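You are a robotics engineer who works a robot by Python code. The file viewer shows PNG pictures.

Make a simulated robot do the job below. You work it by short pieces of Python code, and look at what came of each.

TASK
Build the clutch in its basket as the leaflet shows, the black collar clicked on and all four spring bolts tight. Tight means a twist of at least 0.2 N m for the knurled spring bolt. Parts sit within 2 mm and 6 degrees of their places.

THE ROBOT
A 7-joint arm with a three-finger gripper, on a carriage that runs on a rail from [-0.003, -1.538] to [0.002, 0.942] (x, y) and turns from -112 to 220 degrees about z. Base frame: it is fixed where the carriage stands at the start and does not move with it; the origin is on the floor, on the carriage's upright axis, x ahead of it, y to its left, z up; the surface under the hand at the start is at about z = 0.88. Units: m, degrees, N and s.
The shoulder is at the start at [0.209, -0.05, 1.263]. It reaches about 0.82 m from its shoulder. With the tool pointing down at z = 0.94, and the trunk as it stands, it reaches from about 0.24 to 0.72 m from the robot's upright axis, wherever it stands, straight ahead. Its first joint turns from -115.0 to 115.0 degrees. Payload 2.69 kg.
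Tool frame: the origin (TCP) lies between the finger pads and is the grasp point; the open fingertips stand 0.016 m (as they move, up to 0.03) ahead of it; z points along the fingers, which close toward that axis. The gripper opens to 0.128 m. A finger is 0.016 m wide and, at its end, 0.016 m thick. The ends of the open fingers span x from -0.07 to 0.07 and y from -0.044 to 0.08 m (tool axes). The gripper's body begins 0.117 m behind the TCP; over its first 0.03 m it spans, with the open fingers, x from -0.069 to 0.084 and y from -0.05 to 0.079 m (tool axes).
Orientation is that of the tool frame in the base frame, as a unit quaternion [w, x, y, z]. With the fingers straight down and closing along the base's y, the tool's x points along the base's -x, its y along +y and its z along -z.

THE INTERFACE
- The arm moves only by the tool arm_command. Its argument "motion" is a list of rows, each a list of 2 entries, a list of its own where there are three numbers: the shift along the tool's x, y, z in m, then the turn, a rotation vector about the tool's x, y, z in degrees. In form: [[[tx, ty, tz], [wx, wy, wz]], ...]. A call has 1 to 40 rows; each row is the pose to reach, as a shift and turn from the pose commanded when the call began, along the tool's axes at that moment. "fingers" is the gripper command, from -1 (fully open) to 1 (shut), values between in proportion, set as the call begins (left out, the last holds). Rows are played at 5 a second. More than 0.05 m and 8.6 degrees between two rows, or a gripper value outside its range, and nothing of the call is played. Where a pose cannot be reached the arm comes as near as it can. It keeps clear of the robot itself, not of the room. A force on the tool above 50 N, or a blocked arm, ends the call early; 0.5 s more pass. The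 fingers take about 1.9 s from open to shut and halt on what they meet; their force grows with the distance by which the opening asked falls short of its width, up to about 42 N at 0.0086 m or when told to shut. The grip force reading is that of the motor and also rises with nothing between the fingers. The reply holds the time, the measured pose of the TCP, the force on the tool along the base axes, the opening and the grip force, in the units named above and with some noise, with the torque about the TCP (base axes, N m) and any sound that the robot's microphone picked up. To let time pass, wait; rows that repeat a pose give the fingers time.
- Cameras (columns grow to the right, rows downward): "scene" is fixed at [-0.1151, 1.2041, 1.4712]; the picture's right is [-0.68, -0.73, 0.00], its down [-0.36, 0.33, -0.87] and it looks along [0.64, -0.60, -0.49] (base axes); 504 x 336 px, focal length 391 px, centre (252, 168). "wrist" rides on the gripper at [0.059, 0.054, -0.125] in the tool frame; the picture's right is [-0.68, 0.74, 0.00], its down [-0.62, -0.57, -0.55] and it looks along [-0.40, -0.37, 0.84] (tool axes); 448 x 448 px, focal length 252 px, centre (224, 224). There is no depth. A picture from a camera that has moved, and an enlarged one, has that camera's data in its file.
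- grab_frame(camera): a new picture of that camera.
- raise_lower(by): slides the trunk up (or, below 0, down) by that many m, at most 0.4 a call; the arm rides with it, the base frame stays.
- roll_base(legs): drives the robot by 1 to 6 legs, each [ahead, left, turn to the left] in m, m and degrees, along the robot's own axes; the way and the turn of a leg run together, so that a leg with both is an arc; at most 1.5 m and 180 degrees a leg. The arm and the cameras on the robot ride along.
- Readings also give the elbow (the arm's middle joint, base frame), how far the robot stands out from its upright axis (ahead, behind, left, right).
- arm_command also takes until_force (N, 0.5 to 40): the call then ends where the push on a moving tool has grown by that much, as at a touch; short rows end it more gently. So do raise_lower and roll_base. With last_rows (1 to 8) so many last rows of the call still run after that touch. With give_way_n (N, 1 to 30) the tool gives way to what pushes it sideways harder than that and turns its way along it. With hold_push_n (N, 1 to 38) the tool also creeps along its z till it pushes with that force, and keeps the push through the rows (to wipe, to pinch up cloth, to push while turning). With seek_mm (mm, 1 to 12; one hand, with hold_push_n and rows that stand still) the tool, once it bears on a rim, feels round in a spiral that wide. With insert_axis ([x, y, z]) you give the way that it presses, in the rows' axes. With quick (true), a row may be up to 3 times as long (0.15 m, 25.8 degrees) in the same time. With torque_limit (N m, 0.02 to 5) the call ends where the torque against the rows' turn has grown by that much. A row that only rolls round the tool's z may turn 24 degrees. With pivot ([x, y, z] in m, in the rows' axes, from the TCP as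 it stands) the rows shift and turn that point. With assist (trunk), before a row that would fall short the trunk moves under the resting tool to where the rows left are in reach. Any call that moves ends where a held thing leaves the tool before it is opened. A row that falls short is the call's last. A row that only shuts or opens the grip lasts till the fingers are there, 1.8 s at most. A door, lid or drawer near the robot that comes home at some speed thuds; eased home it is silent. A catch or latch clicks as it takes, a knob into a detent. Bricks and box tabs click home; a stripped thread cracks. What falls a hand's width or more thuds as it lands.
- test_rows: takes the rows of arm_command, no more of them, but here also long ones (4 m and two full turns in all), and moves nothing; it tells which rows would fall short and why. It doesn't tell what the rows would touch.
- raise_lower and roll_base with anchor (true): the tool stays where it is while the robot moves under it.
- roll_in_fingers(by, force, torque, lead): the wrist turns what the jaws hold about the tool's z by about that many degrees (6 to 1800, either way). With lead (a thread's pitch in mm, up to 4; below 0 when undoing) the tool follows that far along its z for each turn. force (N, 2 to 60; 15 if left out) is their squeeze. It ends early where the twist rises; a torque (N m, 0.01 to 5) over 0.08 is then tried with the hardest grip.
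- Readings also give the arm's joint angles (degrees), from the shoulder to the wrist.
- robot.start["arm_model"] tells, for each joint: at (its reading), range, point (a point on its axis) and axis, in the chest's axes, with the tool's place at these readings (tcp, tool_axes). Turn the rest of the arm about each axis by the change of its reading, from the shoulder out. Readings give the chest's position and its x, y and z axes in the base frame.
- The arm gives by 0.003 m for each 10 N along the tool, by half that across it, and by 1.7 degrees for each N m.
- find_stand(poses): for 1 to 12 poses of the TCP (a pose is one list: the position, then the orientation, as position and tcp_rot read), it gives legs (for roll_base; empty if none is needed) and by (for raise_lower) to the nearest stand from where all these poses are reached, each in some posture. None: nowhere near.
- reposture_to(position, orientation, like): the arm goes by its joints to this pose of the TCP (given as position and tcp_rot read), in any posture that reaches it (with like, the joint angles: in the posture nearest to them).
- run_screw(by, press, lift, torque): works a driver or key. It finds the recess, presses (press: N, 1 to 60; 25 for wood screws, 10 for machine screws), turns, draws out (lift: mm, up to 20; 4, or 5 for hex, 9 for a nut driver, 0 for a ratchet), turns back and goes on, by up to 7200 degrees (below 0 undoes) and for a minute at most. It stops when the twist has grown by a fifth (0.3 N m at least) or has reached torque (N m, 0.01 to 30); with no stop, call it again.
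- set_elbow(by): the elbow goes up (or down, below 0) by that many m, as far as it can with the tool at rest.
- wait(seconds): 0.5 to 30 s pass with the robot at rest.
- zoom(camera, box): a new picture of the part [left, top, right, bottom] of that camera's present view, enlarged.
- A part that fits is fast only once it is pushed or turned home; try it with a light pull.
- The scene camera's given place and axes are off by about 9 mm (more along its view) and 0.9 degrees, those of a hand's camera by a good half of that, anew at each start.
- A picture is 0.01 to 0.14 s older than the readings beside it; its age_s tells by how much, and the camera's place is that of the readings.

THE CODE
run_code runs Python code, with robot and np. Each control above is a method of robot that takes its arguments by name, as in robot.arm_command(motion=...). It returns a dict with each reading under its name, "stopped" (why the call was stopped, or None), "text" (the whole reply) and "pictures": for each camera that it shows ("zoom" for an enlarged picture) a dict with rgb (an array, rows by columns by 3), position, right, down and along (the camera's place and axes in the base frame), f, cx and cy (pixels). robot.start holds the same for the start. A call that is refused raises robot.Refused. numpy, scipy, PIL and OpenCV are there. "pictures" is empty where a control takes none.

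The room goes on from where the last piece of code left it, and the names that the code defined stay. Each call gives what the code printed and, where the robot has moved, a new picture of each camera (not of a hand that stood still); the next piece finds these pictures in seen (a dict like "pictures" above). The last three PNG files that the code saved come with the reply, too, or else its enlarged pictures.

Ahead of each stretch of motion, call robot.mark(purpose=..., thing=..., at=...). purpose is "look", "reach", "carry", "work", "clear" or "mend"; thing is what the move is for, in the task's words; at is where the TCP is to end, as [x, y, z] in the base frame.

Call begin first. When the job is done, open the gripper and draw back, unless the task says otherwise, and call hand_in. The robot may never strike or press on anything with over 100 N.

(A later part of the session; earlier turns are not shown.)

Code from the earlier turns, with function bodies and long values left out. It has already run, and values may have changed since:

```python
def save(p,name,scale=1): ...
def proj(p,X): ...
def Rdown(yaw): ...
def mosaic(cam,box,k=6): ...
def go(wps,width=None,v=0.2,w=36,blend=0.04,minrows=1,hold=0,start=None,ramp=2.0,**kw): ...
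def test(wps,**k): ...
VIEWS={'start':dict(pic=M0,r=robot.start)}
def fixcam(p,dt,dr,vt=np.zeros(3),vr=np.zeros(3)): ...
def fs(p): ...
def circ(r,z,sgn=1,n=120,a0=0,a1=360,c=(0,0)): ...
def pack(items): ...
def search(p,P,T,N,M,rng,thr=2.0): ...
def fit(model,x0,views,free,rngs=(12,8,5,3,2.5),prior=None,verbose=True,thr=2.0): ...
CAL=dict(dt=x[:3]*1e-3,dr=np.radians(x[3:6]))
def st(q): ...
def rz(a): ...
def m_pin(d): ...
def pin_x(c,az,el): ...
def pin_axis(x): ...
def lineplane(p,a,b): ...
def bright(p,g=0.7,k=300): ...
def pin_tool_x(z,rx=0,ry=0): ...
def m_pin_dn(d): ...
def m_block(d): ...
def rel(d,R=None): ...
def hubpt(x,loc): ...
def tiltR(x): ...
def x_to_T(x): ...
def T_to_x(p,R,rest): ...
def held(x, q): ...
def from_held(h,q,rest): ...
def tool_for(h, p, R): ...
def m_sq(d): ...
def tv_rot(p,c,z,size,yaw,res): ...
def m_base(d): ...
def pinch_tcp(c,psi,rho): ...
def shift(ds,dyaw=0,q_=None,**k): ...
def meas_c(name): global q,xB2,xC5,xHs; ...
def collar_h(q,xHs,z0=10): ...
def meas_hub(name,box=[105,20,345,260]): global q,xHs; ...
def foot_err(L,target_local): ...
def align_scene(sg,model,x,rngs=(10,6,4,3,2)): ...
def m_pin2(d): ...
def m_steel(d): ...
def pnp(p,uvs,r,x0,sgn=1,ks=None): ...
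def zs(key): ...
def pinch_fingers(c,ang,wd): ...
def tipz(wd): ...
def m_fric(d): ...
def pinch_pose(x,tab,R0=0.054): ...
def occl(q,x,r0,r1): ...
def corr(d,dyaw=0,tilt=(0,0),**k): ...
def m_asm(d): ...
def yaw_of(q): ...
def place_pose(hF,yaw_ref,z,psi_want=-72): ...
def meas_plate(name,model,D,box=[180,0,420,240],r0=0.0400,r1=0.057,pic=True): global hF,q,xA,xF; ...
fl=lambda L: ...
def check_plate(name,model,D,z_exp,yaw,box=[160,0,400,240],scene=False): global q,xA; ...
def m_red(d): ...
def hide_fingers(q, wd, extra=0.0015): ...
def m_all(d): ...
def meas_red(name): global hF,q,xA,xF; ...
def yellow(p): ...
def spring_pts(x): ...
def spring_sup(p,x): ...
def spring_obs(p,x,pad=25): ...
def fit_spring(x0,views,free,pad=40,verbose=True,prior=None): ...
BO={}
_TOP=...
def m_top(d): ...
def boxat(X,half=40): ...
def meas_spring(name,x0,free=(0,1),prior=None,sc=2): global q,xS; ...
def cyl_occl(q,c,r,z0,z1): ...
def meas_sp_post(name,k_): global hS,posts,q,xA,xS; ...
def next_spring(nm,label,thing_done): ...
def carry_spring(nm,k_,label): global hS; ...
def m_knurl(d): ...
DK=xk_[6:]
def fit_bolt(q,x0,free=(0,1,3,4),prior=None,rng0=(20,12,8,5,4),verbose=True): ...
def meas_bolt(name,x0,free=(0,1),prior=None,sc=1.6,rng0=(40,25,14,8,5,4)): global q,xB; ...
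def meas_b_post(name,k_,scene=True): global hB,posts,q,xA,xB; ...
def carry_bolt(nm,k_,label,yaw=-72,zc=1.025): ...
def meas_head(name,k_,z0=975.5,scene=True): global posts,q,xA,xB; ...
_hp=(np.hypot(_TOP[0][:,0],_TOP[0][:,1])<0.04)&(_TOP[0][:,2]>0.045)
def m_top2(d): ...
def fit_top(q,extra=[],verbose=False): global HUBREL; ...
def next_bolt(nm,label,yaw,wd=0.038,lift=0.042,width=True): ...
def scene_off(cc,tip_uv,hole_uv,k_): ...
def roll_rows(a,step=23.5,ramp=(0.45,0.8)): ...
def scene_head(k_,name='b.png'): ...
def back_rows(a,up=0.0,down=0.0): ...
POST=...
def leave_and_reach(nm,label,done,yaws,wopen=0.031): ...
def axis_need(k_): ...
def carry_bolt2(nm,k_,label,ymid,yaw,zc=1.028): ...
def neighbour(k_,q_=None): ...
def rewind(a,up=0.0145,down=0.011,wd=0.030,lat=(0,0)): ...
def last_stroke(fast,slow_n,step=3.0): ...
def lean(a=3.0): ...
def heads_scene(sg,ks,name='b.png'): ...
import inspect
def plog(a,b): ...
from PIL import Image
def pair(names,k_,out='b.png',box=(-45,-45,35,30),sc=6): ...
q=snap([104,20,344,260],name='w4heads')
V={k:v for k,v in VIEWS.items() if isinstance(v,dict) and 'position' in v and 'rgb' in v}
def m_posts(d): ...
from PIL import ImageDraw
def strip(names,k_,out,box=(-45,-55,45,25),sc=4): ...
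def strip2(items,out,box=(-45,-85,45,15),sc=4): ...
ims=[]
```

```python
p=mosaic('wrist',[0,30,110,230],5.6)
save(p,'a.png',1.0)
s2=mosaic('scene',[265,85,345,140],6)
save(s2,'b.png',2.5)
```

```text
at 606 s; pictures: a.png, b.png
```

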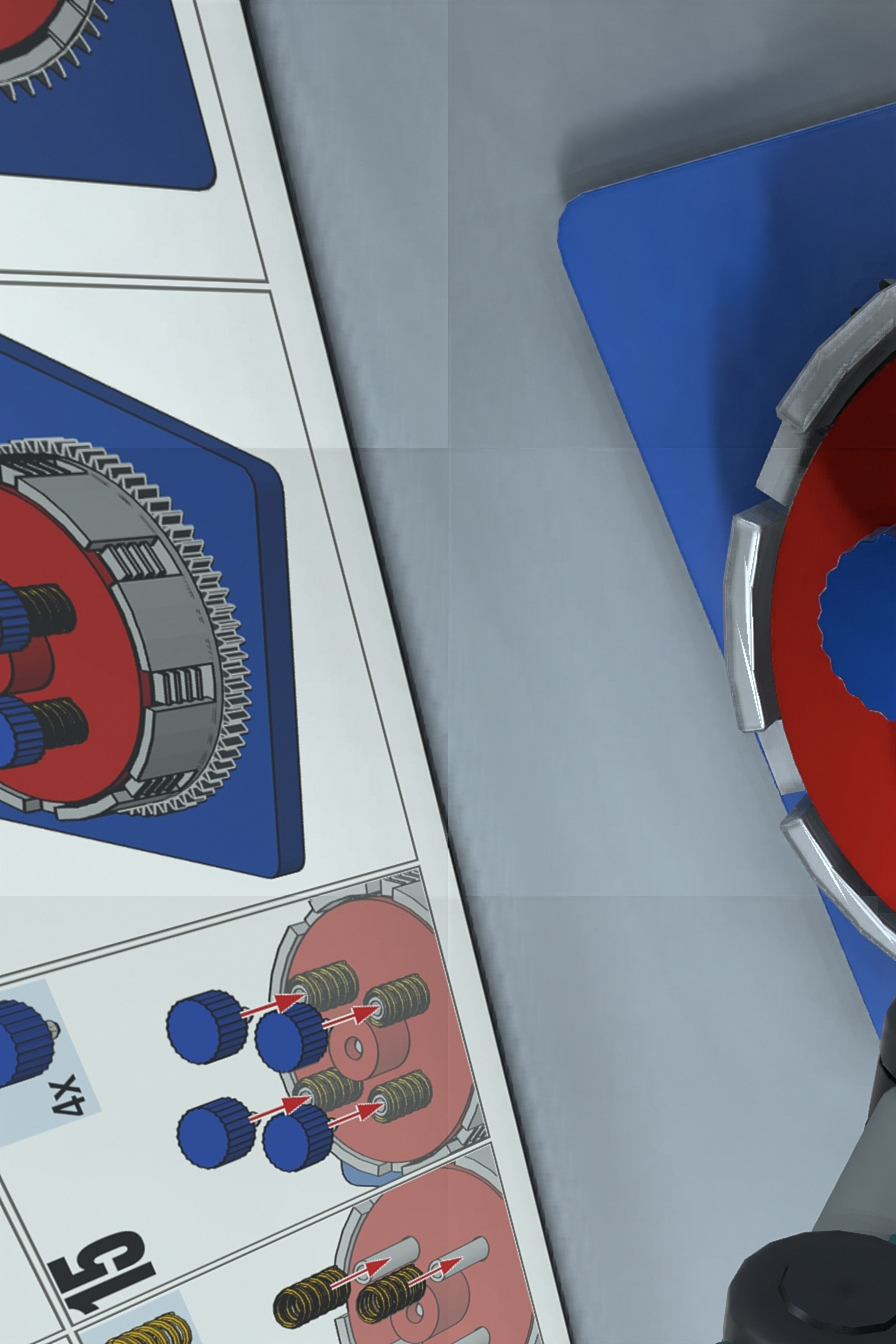

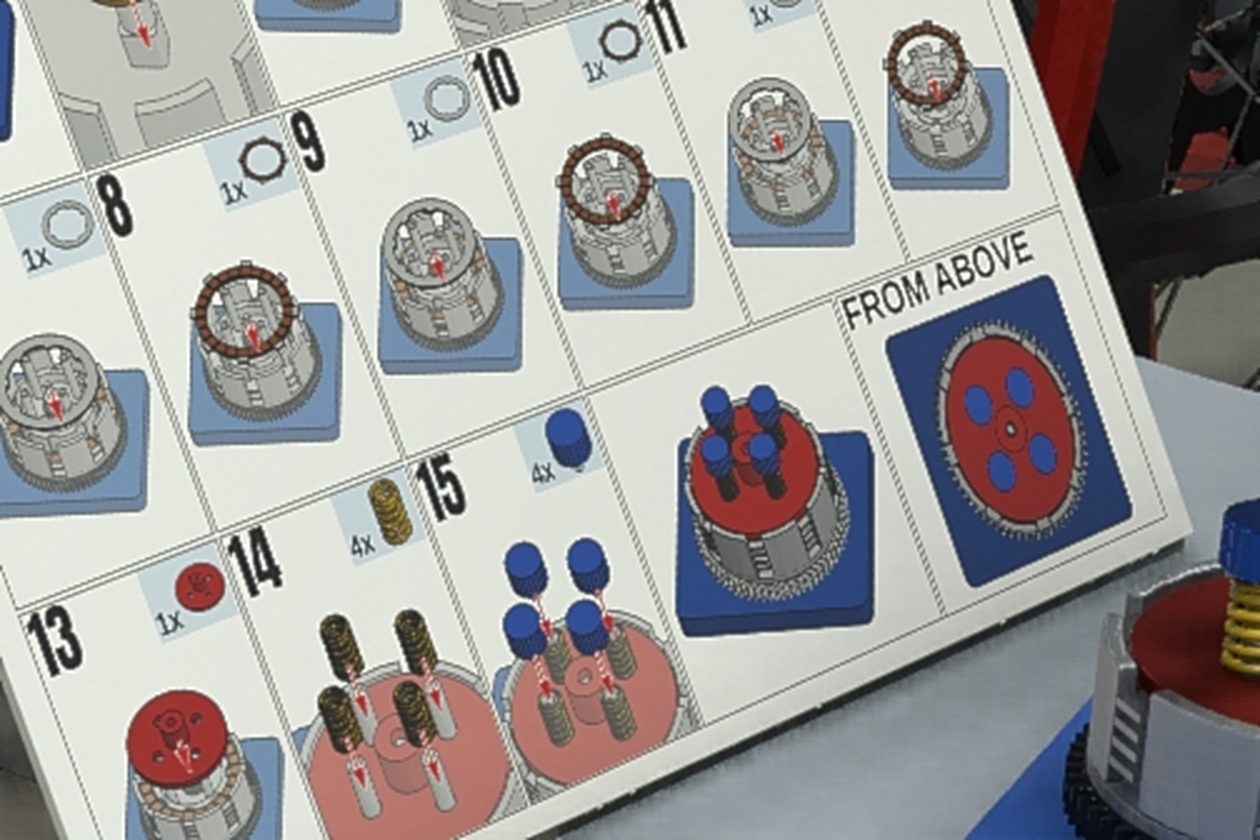

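```python
pw=fixcam(p,CAL['dt'],CAL['dr'],np.zeros(3),np.zeros(3)); ps=fs(s2)
def ray(c,u,v):
    d=np.array(c['along'])+(u-c['cx'])/c['f']*np.array(c['right'])+(v-c['cy'])/c['f']*np.array(c['down']); return np.array(c['position']),d/np.linalg.norm(d)
def tri(obs):
    A=np.zeros((3,3)); b=np.zeros(3)
    for c,u,v in obs:
        o,d=ray(c,u,v); M=np.eye(3)-np.outer(d,d); A+=M; b+=M@o
    X=np.linalg.solve(A,b); return X,[ (proj(c,X[None])[0]-[u,v]).round(1) for c,u,v in obs]
print(p['rgb'].shape,s2['rgb'].shape)
pts=[((272,292),(944,611)),((416,861),(703,725)),((490,1141),(531,801)),((205,1028),(588,560)),((298,1137),(524,625))]
XX=[]
for w_,s_ in pts:
    X,e=tri([(pw,*w_),(ps,s_[0]/2.5,s_[1]/2.5)]); print((X*1e3).round(1),e); XX.append(X)
XX=np.array(XX); c0=XX.mean(0); n_=np.linalg.svd(XX-c0)[2][2]; print(n_,((XX-c0)@n_*1e3).round(2))
o,d=ray(ps,755/2.5,470/2.5); PC=o+d*((c0-o)@n_)/(d@n_); print(PC)
for k,v in V.items():
    try:
        uv=proj(v,PC[None])[0]; dd=(PC-np.array(v['position']))@np.array(v['along']); h,w=v['rgb'].shape[:2]; s=v['f']/dd*0.025
        if dd>0 and s<uv[0]<w-s and s<uv[1]<h-s and s>60: print(k,uv.round(0),round(s),round(abs(n_@(PC-v['position']))/np.linalg.norm(PC-v['position']),2))
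    except Exception as e: pass
```

```text
(1344, 896, 3) (336, 504, 3)
[692.8  34.5 894.2] [array([-3.7,  1. ]), array([0.7, 0.6])]
[691.8 134.  892.7] [array([ 0.2, -0.1]), array([-0., -0.])]
[689.9 201.4 893.6] [array([-0.1,  0. ]), array([0., 0.])]
[715.1 154.  934.7] [array([-1.6,  0.7]), array([0.3, 0.4])]
[710.3 182.5 927. ] [array([-3. ,  1.3]), array([0.6, 0.7])]
[ 0.8636  0.0123 -0.5041] [-0.32  0.8  -0.5  -0.04  0.06]
[0.7187 0.0856 0.9392]
at 606 s; pictures: none, as the robot has not moved
```

```python
import cv2
n_=n_*np.sign(-n_[0])   # towards the robot
eu=np.cross([0,0,1],n_); eu/=np.linalg.norm(eu); ev=np.cross(n_,eu)
print(n_,eu,ev)
def rect(c,P0,w,h,res):
    u,v=np.meshgrid((np.arange(int(w*res))/res-w/2)*1e-3,(h/2-np.arange(int(h*res))/res)*1e-3)
    P=P0+u[...,None]*eu+v[...,None]*ev; uv=proj(c,P.reshape(-1,3)).reshape(*u.shape,2).astype(np.float32)
    return cv2.remap(np.asarray(c['rgb']).astype(np.uint8),uv[...,0],uv[...,1],cv2.INTER_CUBIC)
im=rect(pw,PC-0.008*ev,110,100,10); Image.fromarray(im).save('a.png')
im2=rect(pw,PC-0.085*eu-0.02*ev,80,100,10); Image.fromarray(im2).save('b.png')
```

```text
[-0.8636 -0.0123  0.5041] [ 0.0142 -0.9999  0.    ] [0.504  0.0072 0.8637]
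at 606 s; pictures: a.png, b.png
```

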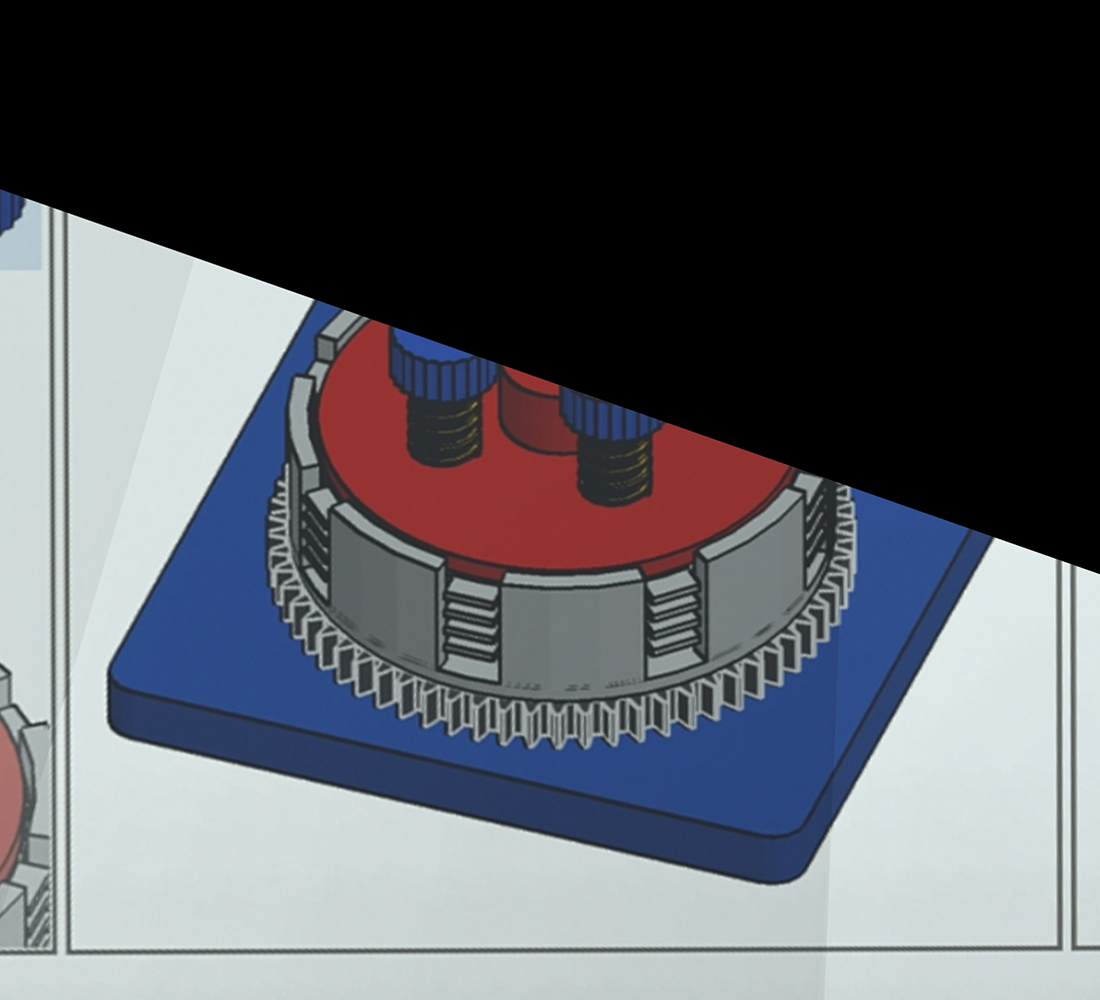

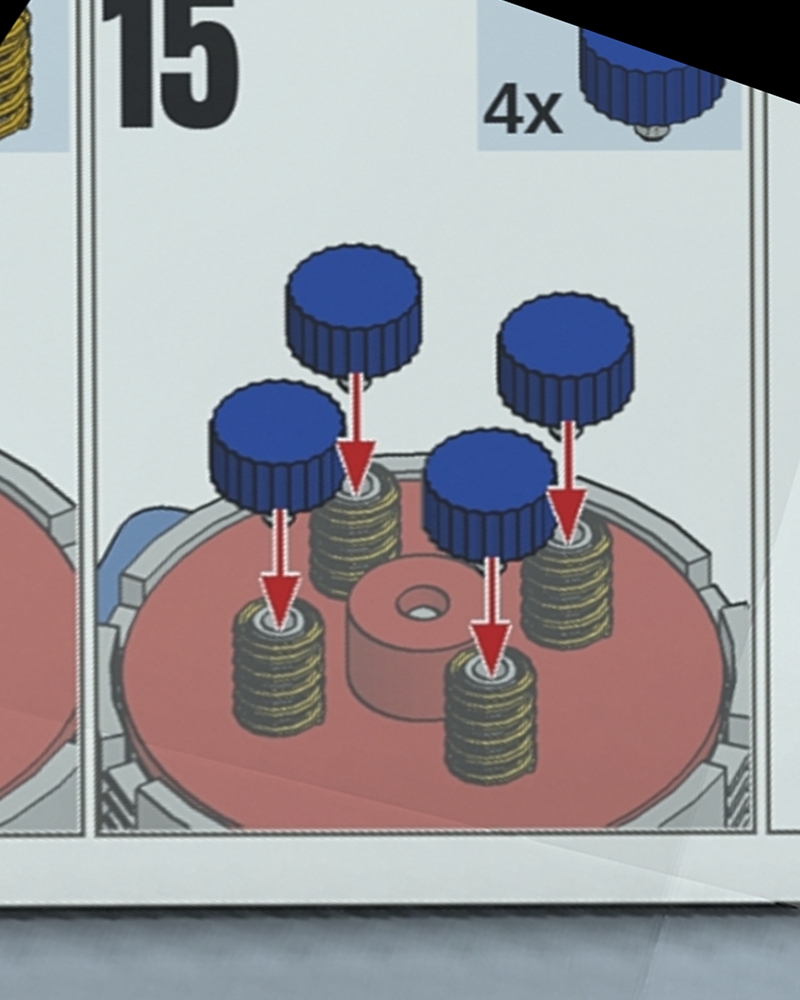

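```python
A1=rect(pw,PC-0.008*ev,110,100,20); A2=rect(pw,PC-0.085*eu-0.02*ev,80,100,20)
def gam(a): return (255*(a/255.)**0.6).astype(np.uint8)
Image.fromarray(gam(A1[600:1060,740:1380])).resize((1280,920),Image.BICUBIC).save('a.png')
Image.fromarray(gam(A2[740:1600,380:1160])).resize((1170,1290),Image.BICUBIC).save('b.png')
```

```text
at 606 s; pictures: a.png, b.png
```

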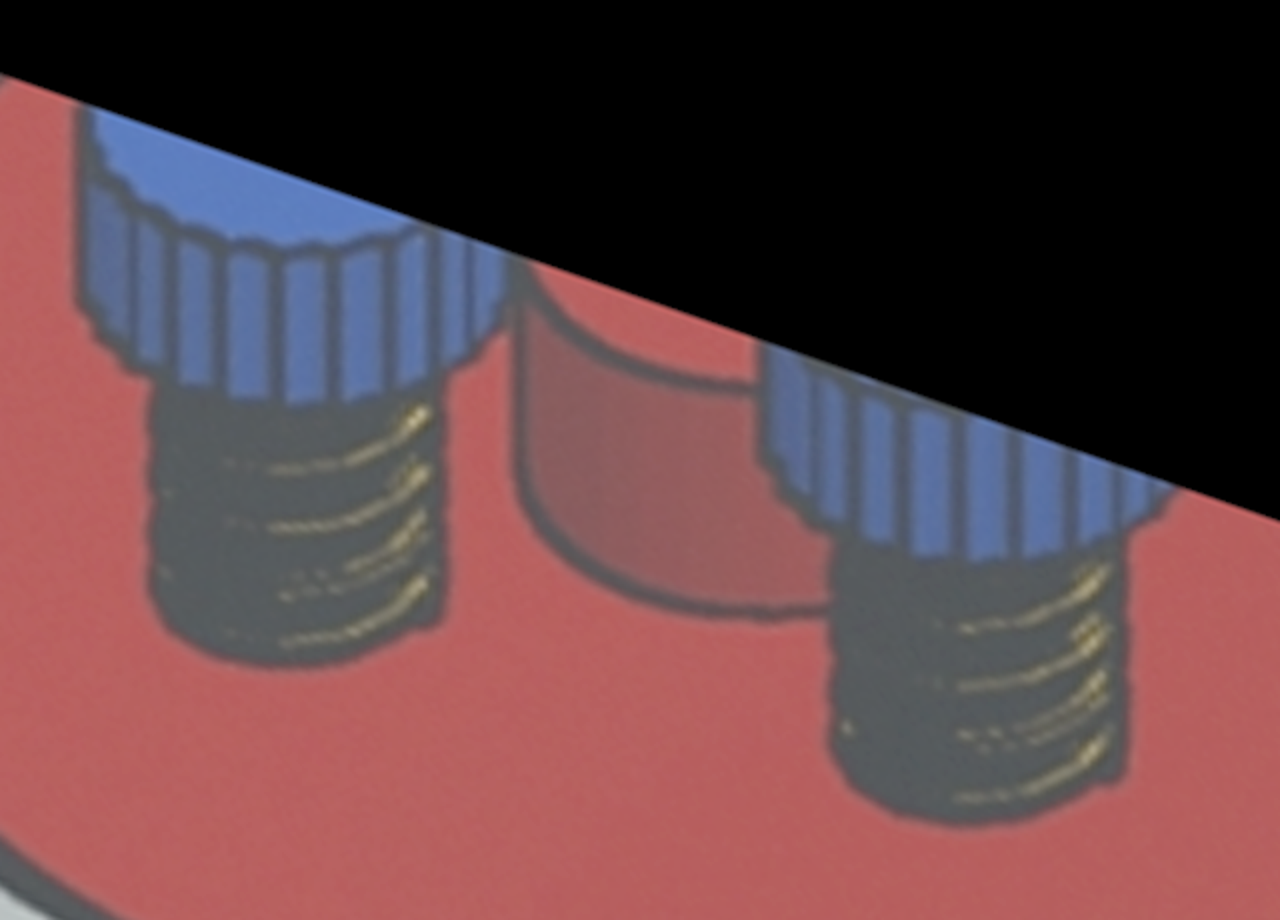

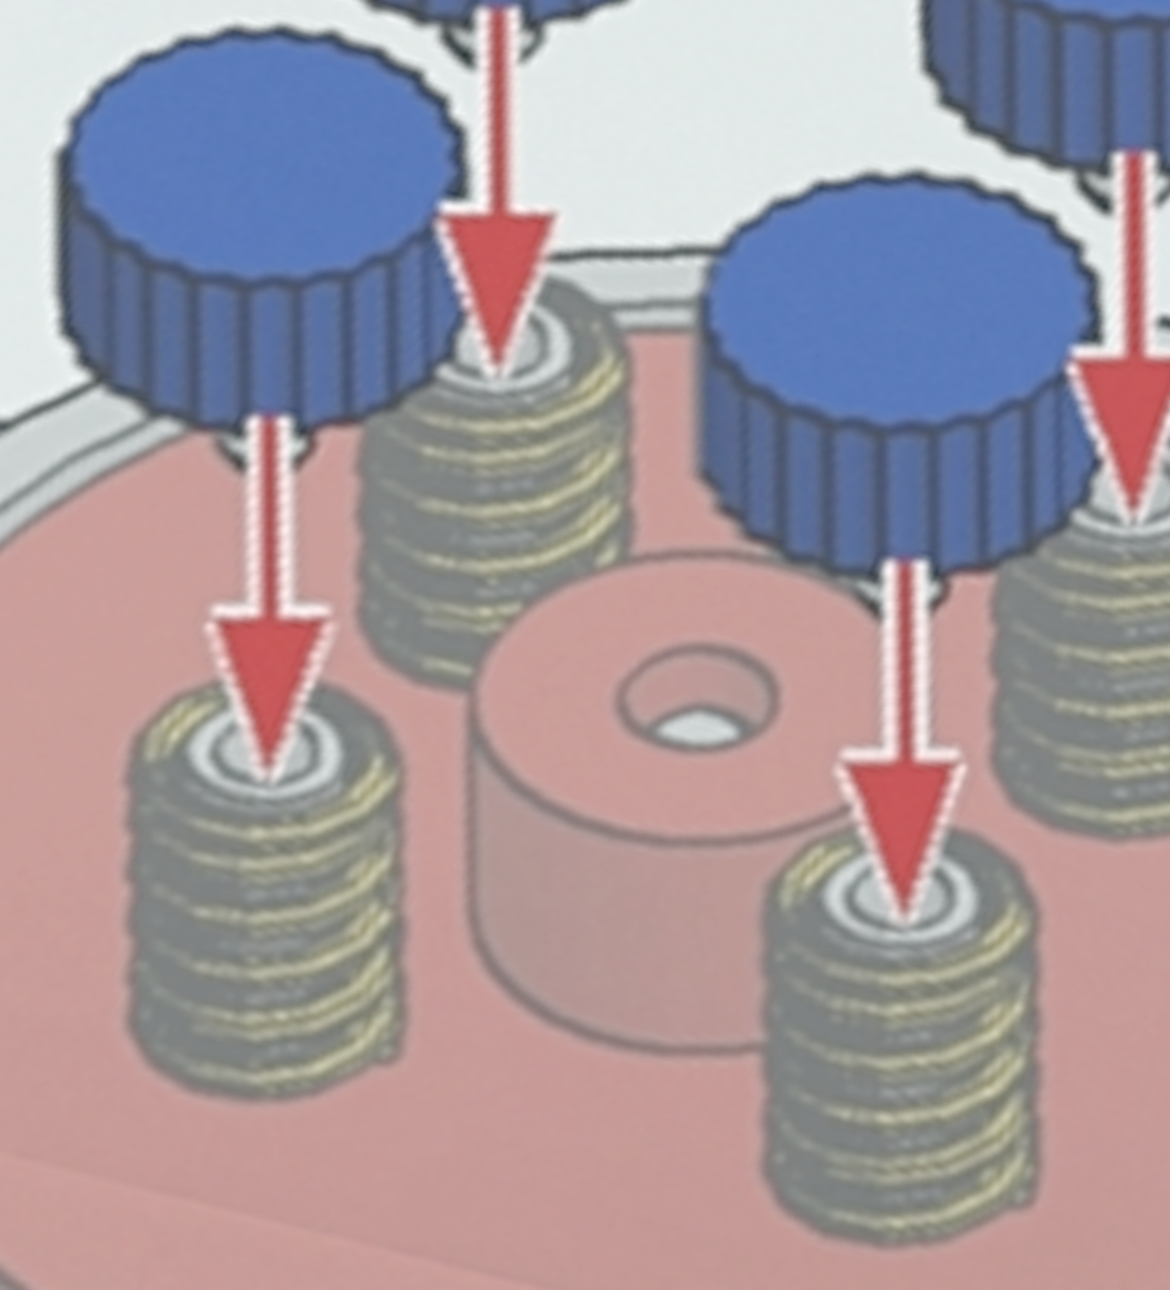

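```python
def phase(n,k_,z0):
    v=VIEWS[n]; v['vis']=hide_fingers(v,v['r']['width'],0.0005)
    Pp=v['pt']*1e3
    x=fit_bolt(v,np.r_[Pp[:2],z0,0,0,0,DK],(0,1,2,3,4),prior={2:(z0,0.7),3:(0,1),4:(0,1)},rng0=(16,10,6,4),verbose=False); del v['vis']
    return x
for names,k_,zs in ((['bbg','bbh','bbi','bbj','bbk','bbl','bbm'],3,[978,977,976.2,975.4,975.3,975,975]),(['bce','bcf','bcg','bch','bci','bcj','bck','bcl','bcm','bcn'],2,[978.3,977.5,977.5,976.8,976,976,975.2,975.2,975.2,975.2]),(['bdg','bdh','bdi','bdj','bdk','bdl','bdm','bdn','bdo'],0,[979.5,978.7,978.7,978,978,977.2,977.2,976.6,976.6])):
    for n,z0 in zip(names,zs):
        x=phase(n,k_,z0); v=VIEWS[n]; print(n,'t',v['r']['time'],'yaw',round(yaw_of(v),1),'w',v['r']['width'],'ff',v['r']['finger_force'],'Mz',v['r']['moment'][2],'knurl',round(x[5]%15,1),x[:3].round(1))
    print()
```

```text
bbg t 442.1 yaw 99.5 w 0.0247 ff 34.5 Mz 0.02 knurl 13.8 [570.6  60.2 977. ]
bbh t 450.2 yaw 100.0 w 0.0304 ff 0.1 Mz -0.04 knurl 4.0 [570.4  59.5 976.6]
bbi t 459.2 yaw 100.2 w 0.0305 ff 0.1 Mz 0.05 knurl 8.9 [570.6  59.3 975.3]
bbj t 473.9 yaw 123.0 w 0.0248 ff 39.4 Mz 0.09 knurl 2.0 [570.4  58.6 973.9]
bbk t 477.3 yaw -107.1 w 0.0303 ff 0.1 Mz 0.02 knurl 2.0 [570.   60.1 974.6]
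bbl t 486.7 yaw 142.3 w 0.0246 ff 41.1 Mz 0.01 knurl 0.4 [570.9  59.8 973.6]
bbm t 489.8 yaw 139.8 w 0.0246 ff 41.6 Mz 0.36 knurl 14.3 [570.7  59.8 973.6]

bce t 506.6 yaw 108.3 w 0.0241 ff 33.9 Mz 0.03 knurl 10.6 [531.7  47.6 976.4]
bcf t 511.2 yaw -168.0 w 0.0241 ff 33.8 Mz 0.04 knurl 4.5 [530.9  47.5 976.2]
bcg t 515.5 yaw 110.1 w 0.0306 ff 0.1 Mz -0.02 knurl 4.0 [530.5  46.7 975.8]
bch t 524.1 yaw 110.3 w 0.0296 ff 0.1 Mz 0.03 knurl 7.8 [530.1  48.4 976.1]
bci t 528.3 yaw -167.8 w 0.0246 ff 29.7 Mz 0.02 knurl 1.0 [530.   48.5 974.9]
bcj t 532.6 yaw 112.3 w 0.0297 ff 0.1 Mz 0.01 knurl 0.6 [530.1  47.5 974.3]
bck t 539.4 yaw -119.5 w 0.0242 ff 41.1 Mz 0.0 knurl 9.5 [530.2  48.8 974.4]
bcl t 541.4 yaw -121.8 w 0.0242 ff 41.3 Mz 0.25 knurl 7.1 [529.8  48.8 975. ]
bcm t 543.5 yaw -125.7 w 0.0242 ff 40.9 Mz 0.26 knurl 3.2 [530.6  48.8 974.6]
bcn t 546.5 yaw -136.2 w 0.0248 ff 42.0 Mz 0.01 knurl 10.3 [530.3  49.  974.1]

bdg t 569.0 yaw 50.2 w 0.0245 ff 37.6 Mz -0.02 knurl 7.0 [558.1 100.2 980. ]
bdh t 572.4 yaw 133.2 w 0.0245 ff 37.5 Mz 0.01 knurl 0.2 [559.5 100.4 978. ]
bdi t 576.7 yaw 51.2 w 0.0305 ff 0.1 Mz -0.05 knurl 15.0 [558.2  99.9 978.4]
bdj t 581.2 yaw 132.8 w 0.0246 ff 31.0 Mz 0.04 knurl 6.8 [558.2  99.8 976.8]
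bdk t 585.5 yaw 51.2 w 0.0294 ff 0.0 Mz 0.0 knurl 6.8 [557.7  98.5 977.8]
bdl t 589.7 yaw 133.1 w 0.0249 ff 32.3 Mz -0.03 knurl 14.1 [558.2 100.7 976. ]
bdm t 594.0 yaw 51.2 w 0.0297 ff 0.0 Mz 0.04 knurl 13.9 [557.8 100.1 977.1]
bdn t 601.9 yaw 151.5 w 0.0248 ff 41.3 Mz -0.04 knurl 12.2 [558.6  99.9 975.5]
bdo t 603.7 yaw 150.0 w 0.0248 ff 40.8 Mz 0.07 knurl 10.9 [558.3  99.7 975.8]
at 606 s; pictures: none, as the robot has not moved
```

```python
Image.fromarray(gam(A1[600:1560,480:1760])).save('a.png')
```

```text
at 606 s; pictures: a.png
```

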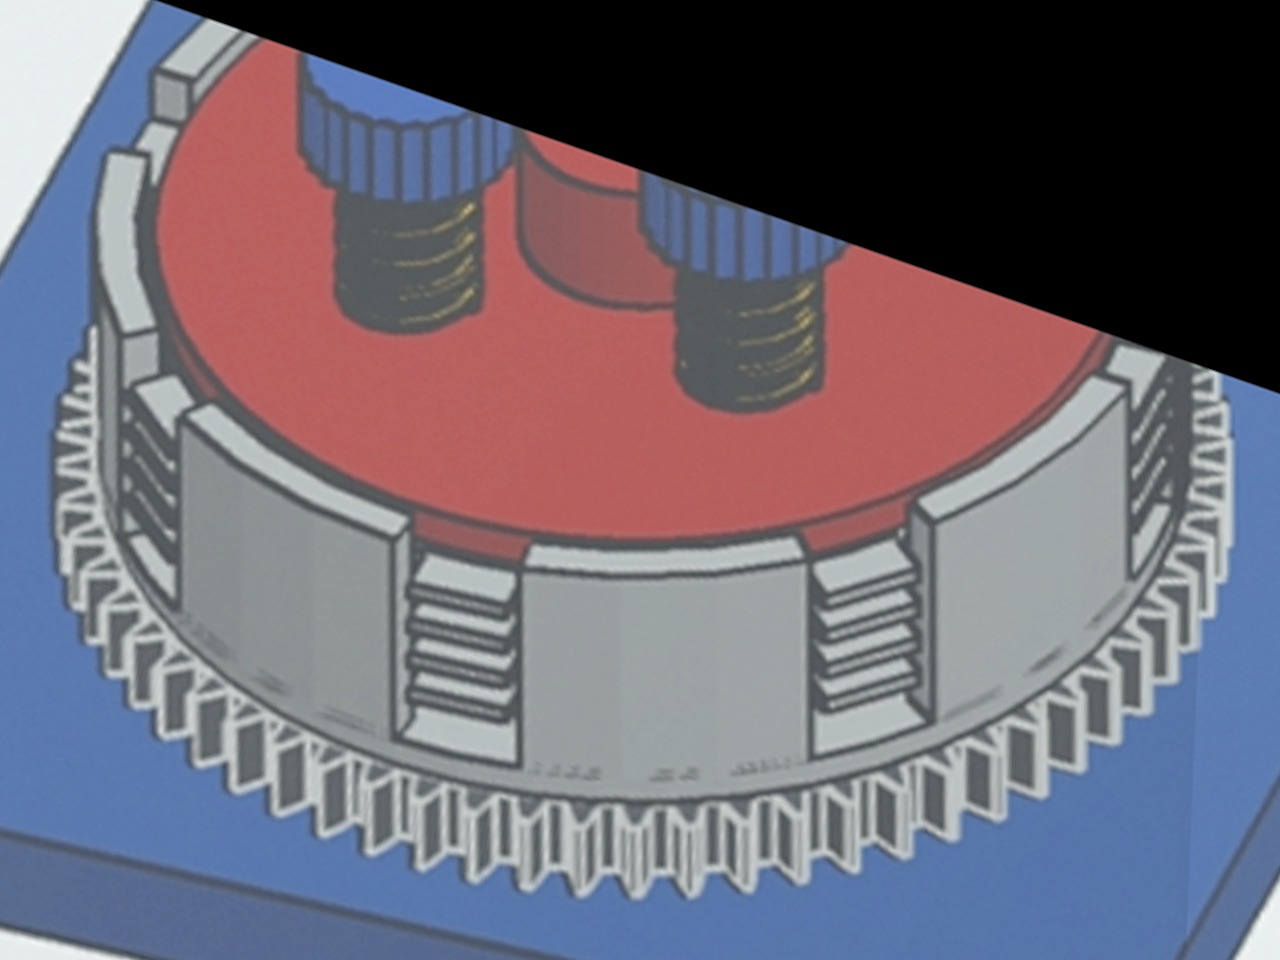

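```python
P_=_TOP[0]; from collections import Counter
print(sorted(Counter((round(float(np.hypot(a[0],a[1]))*1e3,1),round(float(a[2])*1e3,2)) for a in P_[~_hp]).items(),key=lambda t:-t[1])[:12], np.unique((P_[_hp][:,2]*1e3).round(2)))
from scipy.ndimage import gaussian_filter, map_coordinates
from scipy.optimize import minimize
def dark(A): 
    g=gaussian_filter(A.astype(float).max(2),1.0); return g
G1=dark(A1); G2=dark(A2)
def ell(c,a,e,t0,t1,n=80):
    t=np.radians(np.linspace(t0,t1,n)); return np.c_[c[0]+a*np.cos(t),c[1]+a*e*np.sin(t)]
def ridge(G,c,a,e,t0,t1,rng=7,n=80):
    """points on the dark line nearest to the given ellipse arc (centre of the part below half depth)"""
    t=np.radians(np.linspace(t0,t1,n)); P=ell(c,a,e,t0,t1,n); N=np.c_[e*np.cos(t),np.sin(t)]; N/=np.linalg.norm(N,axis=1)[:,None]
    s=np.linspace(-rng,rng,int(rng*8)+1); out=[]
    for p_,n__ in zip(P,N):
        pr=map_coordinates(G,[p_[1]+s*n__[1],p_[0]+s*n__[0]],order=1); i=np.argmin(pr)
        if i<4 or i>len(s)-5: continue
        L,R=pr[:i].max(),pr[i:].max(); m=pr[i]
        if min(L,R)-m<8: continue
        il=np.where(pr[:i]>(L+m)/2)[0].max(); ir=i+np.where(pr[i:]>(R+m)/2)[0].min()
        out.append(p_+n__*(s[il]+s[ir])/2)
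    return np.array(out)
from scipy.optimize import least_squares
def efit(G,c,a,e,arcs,fixa=False,fixe=True,rng=7):
    x=np.array([c[0],c[1],a,e],float); fr=[0,1]+([] if fixa else [2])+([] if fixe else [3])
    for it in range(3):
        Q=np.vstack([ridge(G,x[:2],x[2],x[3],t0,t1,rng) for t0,t1 in arcs])
        def res(y):
            z=x.copy(); z[fr]=y; u=(Q[:,0]-z[0]); v=(Q[:,1]-z[1])/z[3]; r=np.hypot(u,v); return (r-z[2])/np.hypot(u/r,v/r/z[3])
        s=least_squares(res,x[fr],loss='cauchy',f_scale=0.7); x[fr]=s.x
    return x,len(Q),np.median(np.abs(s.fun))
# panel 15, 20 px/mm
def c2(u,v): return np.array([380+u/1.5,740+v/1.5])
boss2=efit(G2,c2(698,697),149,0.643,[(60,290)],fixe=False); print('boss top 15',boss2)
hole2=efit(G2,c2(698,697),52,0.643,[(0,359)],rng=5); print('hole 15',hole2)
bb2=efit(G2,c2(698,905),boss2[0][2],0.643,[(75,175)],fixa=True); print('boss bottom 15',bb2)
H2=[efit(G2,c,132,0.643,[(0,359)],fixe=False) for c in ((554,844),(978,940),(708,572),(1130,670))]
for h in H2: print('head 15',h)
PO=[efit(G2,c,35,0.643,[(-30,65),(115,210)],rng=5) for c in (c2(266,752),c2(901,897))]
for h in PO: print('post hole 15',h)
print('plate 15',efit(G2,(846,1343),600,0.643,[(125,225),(-45,45)],fixe=False,rng=8))
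# final panel
def c1(u,v): return np.array([740+u/2,600+v/2])
pl1=efit(G1,(1118,829),485,0.643,[(20,200)],fixe=False,rng=6); print('plate final',pl1)
print('boss bottom final',efit(G1,c1(756,459),120,0.643,[(75,175)],rng=6))
print('boss top final',efit(G1,c1(756,233),120.4,0.643,[(92,160)],fixa=True,rng=6))
print('head final',efit(G1,c1(297,115),106.5,0.643,[(55,175)],fixa=True,rng=6))
print('prong outer final',efit(G1,(1118,829),540,0.643,[(74,102),(118,148),(30,56),(163,192)],rng=7))
```

```text
[((55.5, 23.3), 42), ((55.3, 23.3), 30), ((55.4, 23.3), 24), ((55.2, 23.3), 24), ((62.1, 23.63), 22), ((57.7, 23.63), 20), ((57.2, 23.63), 17), ((13.5, 40.3), 17), ((62.6, 23.63), 13), ((62.2, 23.63), 13), ((62.5, 23.63), 12), ((62.4, 23.63), 12)] [47.24]
boss top 15 (array([ 845.1499, 1205.2249,  151.4648,    0.6353]), 62, np.float64(0.1563515912920355))
hole 15 (array([ 845.141 , 1205.3875,   50.929 ,    0.643 ]), 76, np.float64(0.172433543685665))
boss bottom 15 (array([ 845.8777, 1343.3019,  151.4648,    0.643 ]), 80, np.float64(0.14360344389073604))
head 15 (array([555.7442, 845.8214, 130.9863,   0.6394]), 73, np.float64(0.6286647821537302))
head 15 (array([978.6447, 942.5541, 130.9281,   0.6404]), 74, np.float64(0.6373819062578606))
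head 15 (array([707.9244, 574.4935, 131.273 ,   0.6367]), 73, np.float64(0.6019984006030147))
head 15 (array([1131.2127,  671.4242,  131.2959,    0.6369]), 71, np.float64(0.6132525769477754))
post hole 15 (array([ 556.9423, 1240.5145,   33.4853,    0.643 ]), 160, np.float64(0.17352860287474764))
post hole 15 (array([ 980.1451, 1337.257 ,   33.5512,    0.643 ]), 160, np.float64(0.16443067591477933))
plate 15 (array([ 846.1036, 1345.8238,  602.9224,    0.6389]), 126, np.float64(0.5886967093694297))
plate final (array([1120.6067,  831.5636,  486.5775,    0.6362]), 34, np.float64(0.10558153087873653))
boss bottom final (array([1120.466 ,  828.6582,  121.1046,    0.643 ]), 80, np.float64(0.08607082244431977))
boss top final (array([1118.8836,  716.5173,  120.4   ,    0.643 ]), 75, np.float64(0.07958463876229106))
head final (array([887.6359, 657.262 , 106.5   ,   0.643 ]), 63, np.float64(0.36789490530070196))
prong outer final (array([1121.1359,  824.5121,  547.1628,    0.643 ]), 308, np.float64(0.3431590912720265))
at 606 s; pictures: none, as the robot has not moved
```

```python
def m_pl(d): return pack([circ(0.0554,-0.0239,1,240)+(0,),circ(0.0136,-0.0069,1,60)+(0,)])
for n in ('bads','bags','bbds','bbgs','bbls','bcds','bces','s3heads','bdds','bdos','s4heads'):
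    sg=VIEWS[n]
    vs=[cyl_occl(sg,POST[k_][:2]*1e-3,0.0135,0.941,0.98) for k_ in range(4)]
    sg['vis']=lambda P,uv: np.all([v(P,uv) for v in vs],axis=0)
    x=fit(m_pl,np.r_[544.2,74.8,963.4,0,0,0],[sg],[0,1,2],rngs=(4,3,2),prior={1:(74.8,0.05)},verbose=False); del sg['vis']
    print(n,x[:3].round(2))
print(heads_scene(VIEWS['s3heads'],[1,2,3],'c.png').round(2))
# all four heads in one wrist view, heads on a rigid square
def m_4(d):
    it=[]
    for k_ in range(4):
        a=np.radians(90*k_); c=np.array([0.02928*np.cos(a),0.02928*np.sin(a),0])
        P,T,N,M=[np.array(v) for v in m_knurl([DK] if np.ndim(DK)==0 else DK)]
        R=rz(d[4+k_]); it.append((P@R.T+c+[0,0,d[k_]*1e-3],T@R.T,N@R.T,M))
    return [np.concatenate([i[j] for i in it]) for j in range(4)]
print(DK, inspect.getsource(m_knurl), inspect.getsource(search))
```

```text
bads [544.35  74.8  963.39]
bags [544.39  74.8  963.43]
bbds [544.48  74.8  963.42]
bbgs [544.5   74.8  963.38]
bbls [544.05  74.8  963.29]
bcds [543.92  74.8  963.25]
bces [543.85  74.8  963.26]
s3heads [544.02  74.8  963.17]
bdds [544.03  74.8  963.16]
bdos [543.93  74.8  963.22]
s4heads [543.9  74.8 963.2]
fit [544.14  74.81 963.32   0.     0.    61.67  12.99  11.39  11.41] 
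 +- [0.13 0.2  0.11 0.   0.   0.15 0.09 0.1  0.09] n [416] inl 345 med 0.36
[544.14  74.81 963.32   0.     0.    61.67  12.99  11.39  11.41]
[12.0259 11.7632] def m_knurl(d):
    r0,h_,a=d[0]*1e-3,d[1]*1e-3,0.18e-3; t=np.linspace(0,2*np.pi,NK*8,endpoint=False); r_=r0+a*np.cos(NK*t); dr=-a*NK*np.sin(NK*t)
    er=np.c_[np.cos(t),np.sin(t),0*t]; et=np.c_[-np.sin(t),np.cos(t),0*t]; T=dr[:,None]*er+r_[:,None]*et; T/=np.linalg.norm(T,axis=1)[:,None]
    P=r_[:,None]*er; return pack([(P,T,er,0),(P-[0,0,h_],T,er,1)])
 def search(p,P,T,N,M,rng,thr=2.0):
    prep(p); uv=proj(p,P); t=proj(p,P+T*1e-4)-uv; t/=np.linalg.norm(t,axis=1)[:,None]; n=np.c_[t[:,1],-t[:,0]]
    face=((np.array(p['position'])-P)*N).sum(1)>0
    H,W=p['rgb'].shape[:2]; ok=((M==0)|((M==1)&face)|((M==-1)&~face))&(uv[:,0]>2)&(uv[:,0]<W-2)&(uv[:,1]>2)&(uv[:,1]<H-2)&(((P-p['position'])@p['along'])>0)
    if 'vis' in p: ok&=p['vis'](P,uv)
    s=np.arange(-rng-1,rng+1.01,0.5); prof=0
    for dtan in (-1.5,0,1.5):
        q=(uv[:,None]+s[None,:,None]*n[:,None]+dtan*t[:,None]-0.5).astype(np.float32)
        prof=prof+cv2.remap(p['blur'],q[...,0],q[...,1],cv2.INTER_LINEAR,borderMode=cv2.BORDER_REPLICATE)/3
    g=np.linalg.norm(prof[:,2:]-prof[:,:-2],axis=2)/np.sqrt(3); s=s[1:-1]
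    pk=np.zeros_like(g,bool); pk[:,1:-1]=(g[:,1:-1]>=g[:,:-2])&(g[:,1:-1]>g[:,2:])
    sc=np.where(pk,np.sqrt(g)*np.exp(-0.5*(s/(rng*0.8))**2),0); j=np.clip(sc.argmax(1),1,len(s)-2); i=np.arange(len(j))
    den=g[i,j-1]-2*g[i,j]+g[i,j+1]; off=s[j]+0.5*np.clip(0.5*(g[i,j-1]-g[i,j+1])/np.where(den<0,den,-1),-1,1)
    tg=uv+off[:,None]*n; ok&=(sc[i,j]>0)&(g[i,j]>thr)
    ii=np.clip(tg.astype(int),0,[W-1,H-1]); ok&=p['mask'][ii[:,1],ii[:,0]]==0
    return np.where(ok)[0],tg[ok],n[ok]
at 606 s; pictures: c.png
```

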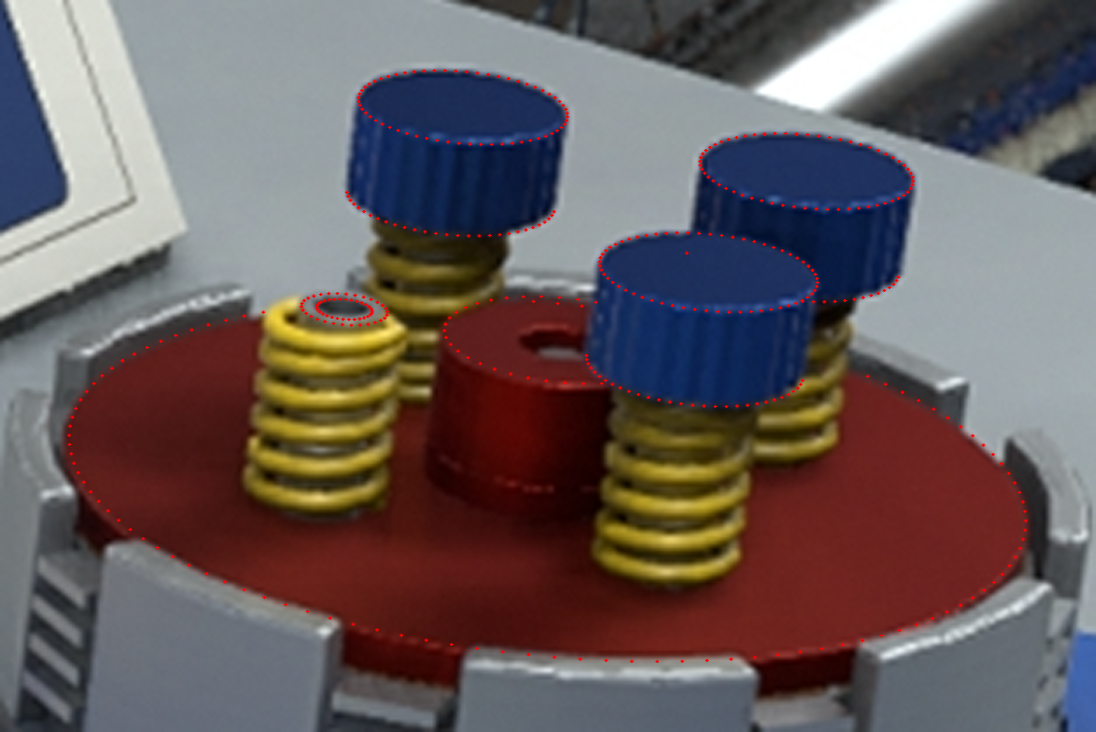

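```python
p0,R0=st(q)
P3=np.array([0.5700,0.0603,1.0105])
robot.mark(purpose='mend',thing='spring bolt 2, which caught its thread too deep',at=[*P3[:2],0.9935])
wps=[(np.r_[P3[:2],1.03],Rdown(158)),(P3,Rdown(162))]
print(test(wps,start=(p0,R0)))
go(wps,start=(p0,R0),v=0.12,blend=0.02,hold=1,ramp=2)
meas_head('m3a',3,974.8)
```

```text
every row is in reach
t 607.2 pos [0.5692 0.0603 1.0099] yaw/ry/rx [161.94   0.39  -0.29] F [-0.5, 0.1, 0.5] M [-0.01, 0.02, -0.04] w 0.0313 ff 0.1 stop None
    joint angles: [3.5, 34.9, 49.8, 70.2, -20.0, 70.6, 139.0] | joints allow a turn about the tool's z of: [40.0, -320.0] | trunk travel left (down, up): [-0.834, 0.156] | robot x, y, heading: [0.0009, 0.3722, -1.5]
post points seen 0
bolt [570.66  59.81 973.97  -0.47  -0.73  -0.65] inl 209 / 235
hub [545.24  74.25 916.54   0.54   0.27 -71.22  -2.88   0.    -0.  ] head top - post top [-0.39  0.26 10.45] head top - TCP [  0.69   0.05 -35.91]
at 607 s; pictures: scene, wrist, a.png, b.png
```

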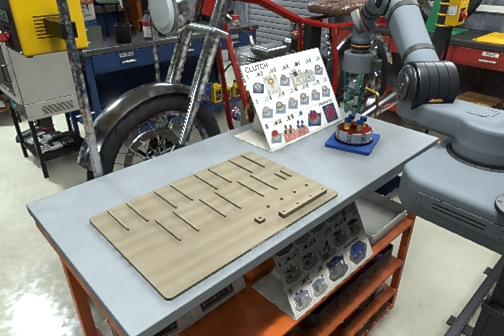

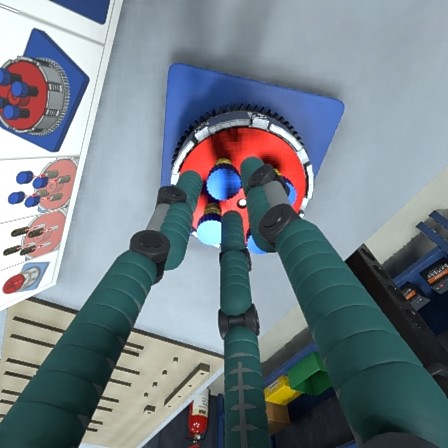

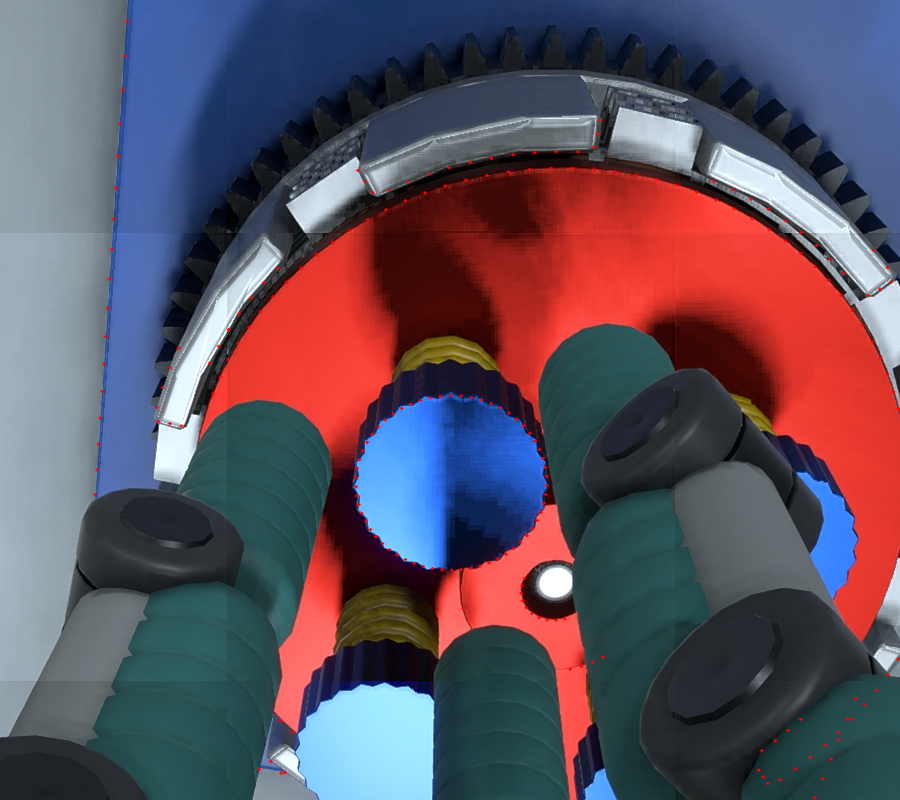

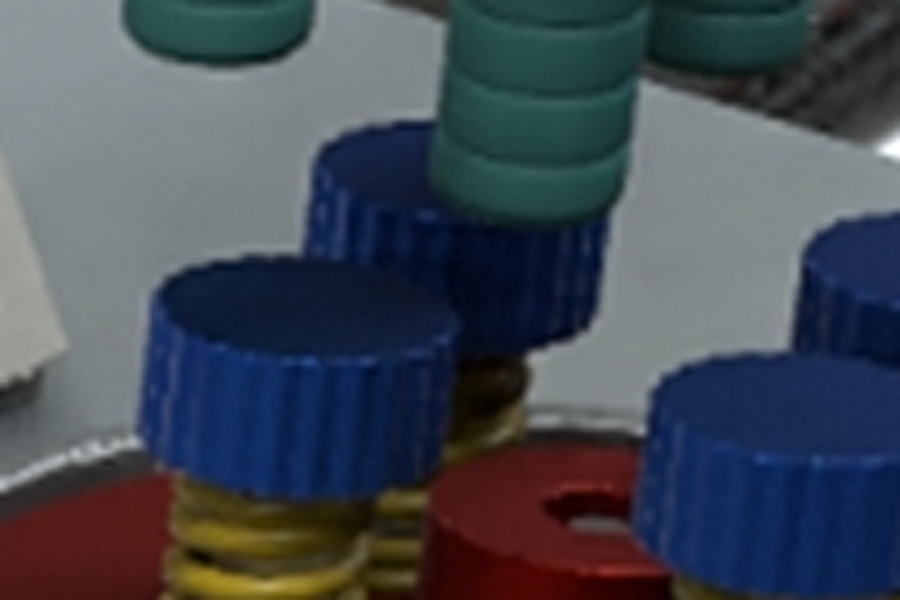

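```python
p2=mosaic('wrist',[0,20,110,240],5.6); pw2=fixcam(p2,CAL['dt'],CAL['dr'],np.zeros(3),np.zeros(3))
B1=rect(pw2,PC-0.008*ev,110,100,20); GB=dark(B1)
Image.fromarray(gam(B1[300:1600,400:1900])).resize((1125,975),Image.BICUBIC).save('a.png')
```

```text
at 607 s; pictures: a.png
```

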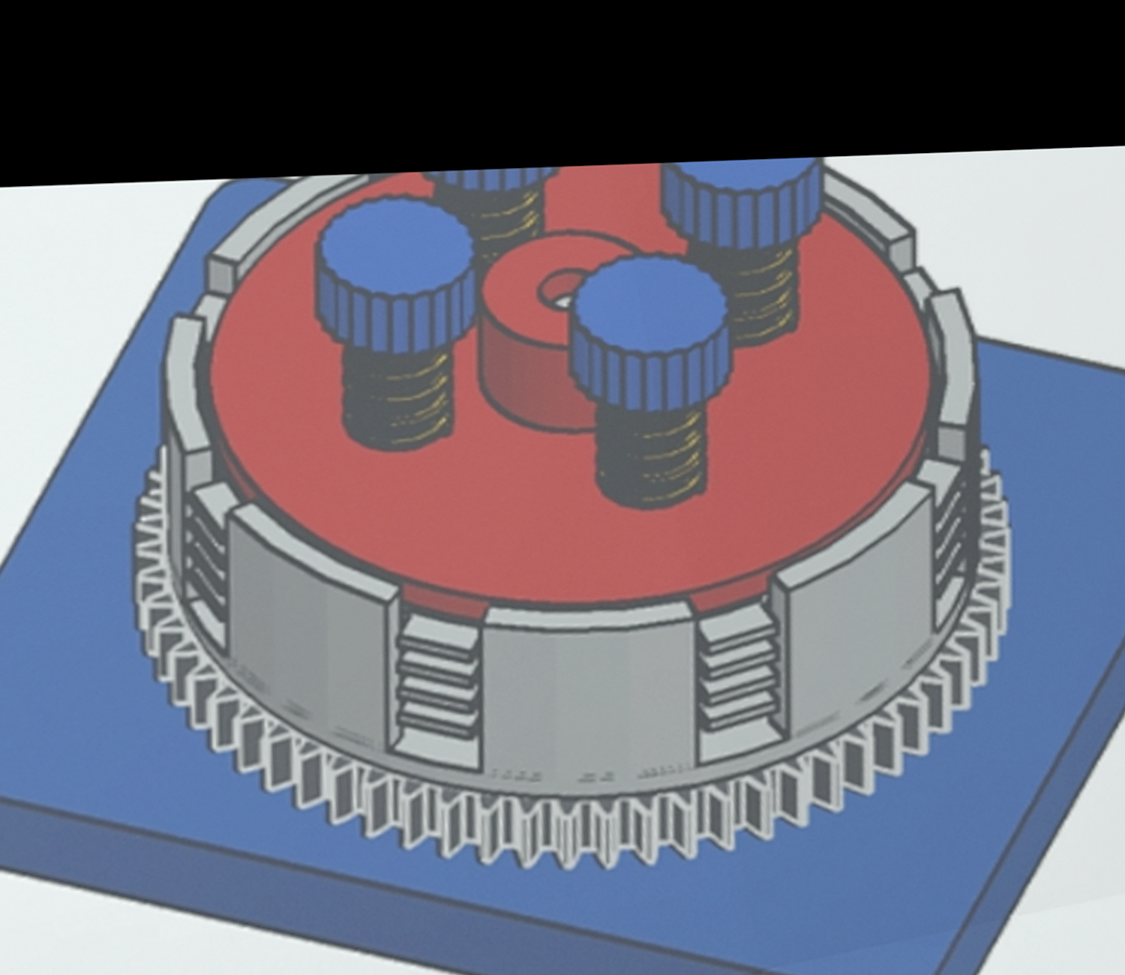

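```python
def cb(u,v): return np.array([400+u/0.75,300+v/0.75])
hL=efit(GB,cb(395,246),104,0.639,[(0,359)],fixe=False); hR=efit(GB,cb(649,305),104,0.639,[(0,359)],fixe=False)
bt=efit(GB,cb(572,289),121,0.639,[(95,310)],fixe=False); print(hL,hR,bt,sep='\n')
k=(hR[0][0]-hL[0][0])/423.0
# panel 15: mid of the two front post tops relative to the boss's top centre
off=(0.5*(1240.51+1337.26)-1205.3)
ytop=bt[0][1]+off*k; yh=0.5*(hL[0][1]+hR[0][1])
print('scale',k,'head top over post top in the drawing',(ytop-yh)/(8.35*k))
```

```text
(array([930.2598, 629.1747, 105.7834,   0.6313]), 56, np.float64(0.48575464469989094))
(array([1268.123 ,  706.1817,  106.3119,    0.6296]), 54, np.float64(0.5705835671088693))
(array([1160.0991,  686.4484,  121.5564,    0.6315]), 56, np.float64(0.11330899487251556))
scale 0.7987308128068492 head top over post top in the drawing 12.824555493725867
at 607 s; pictures: none, as the robot has not moved
```

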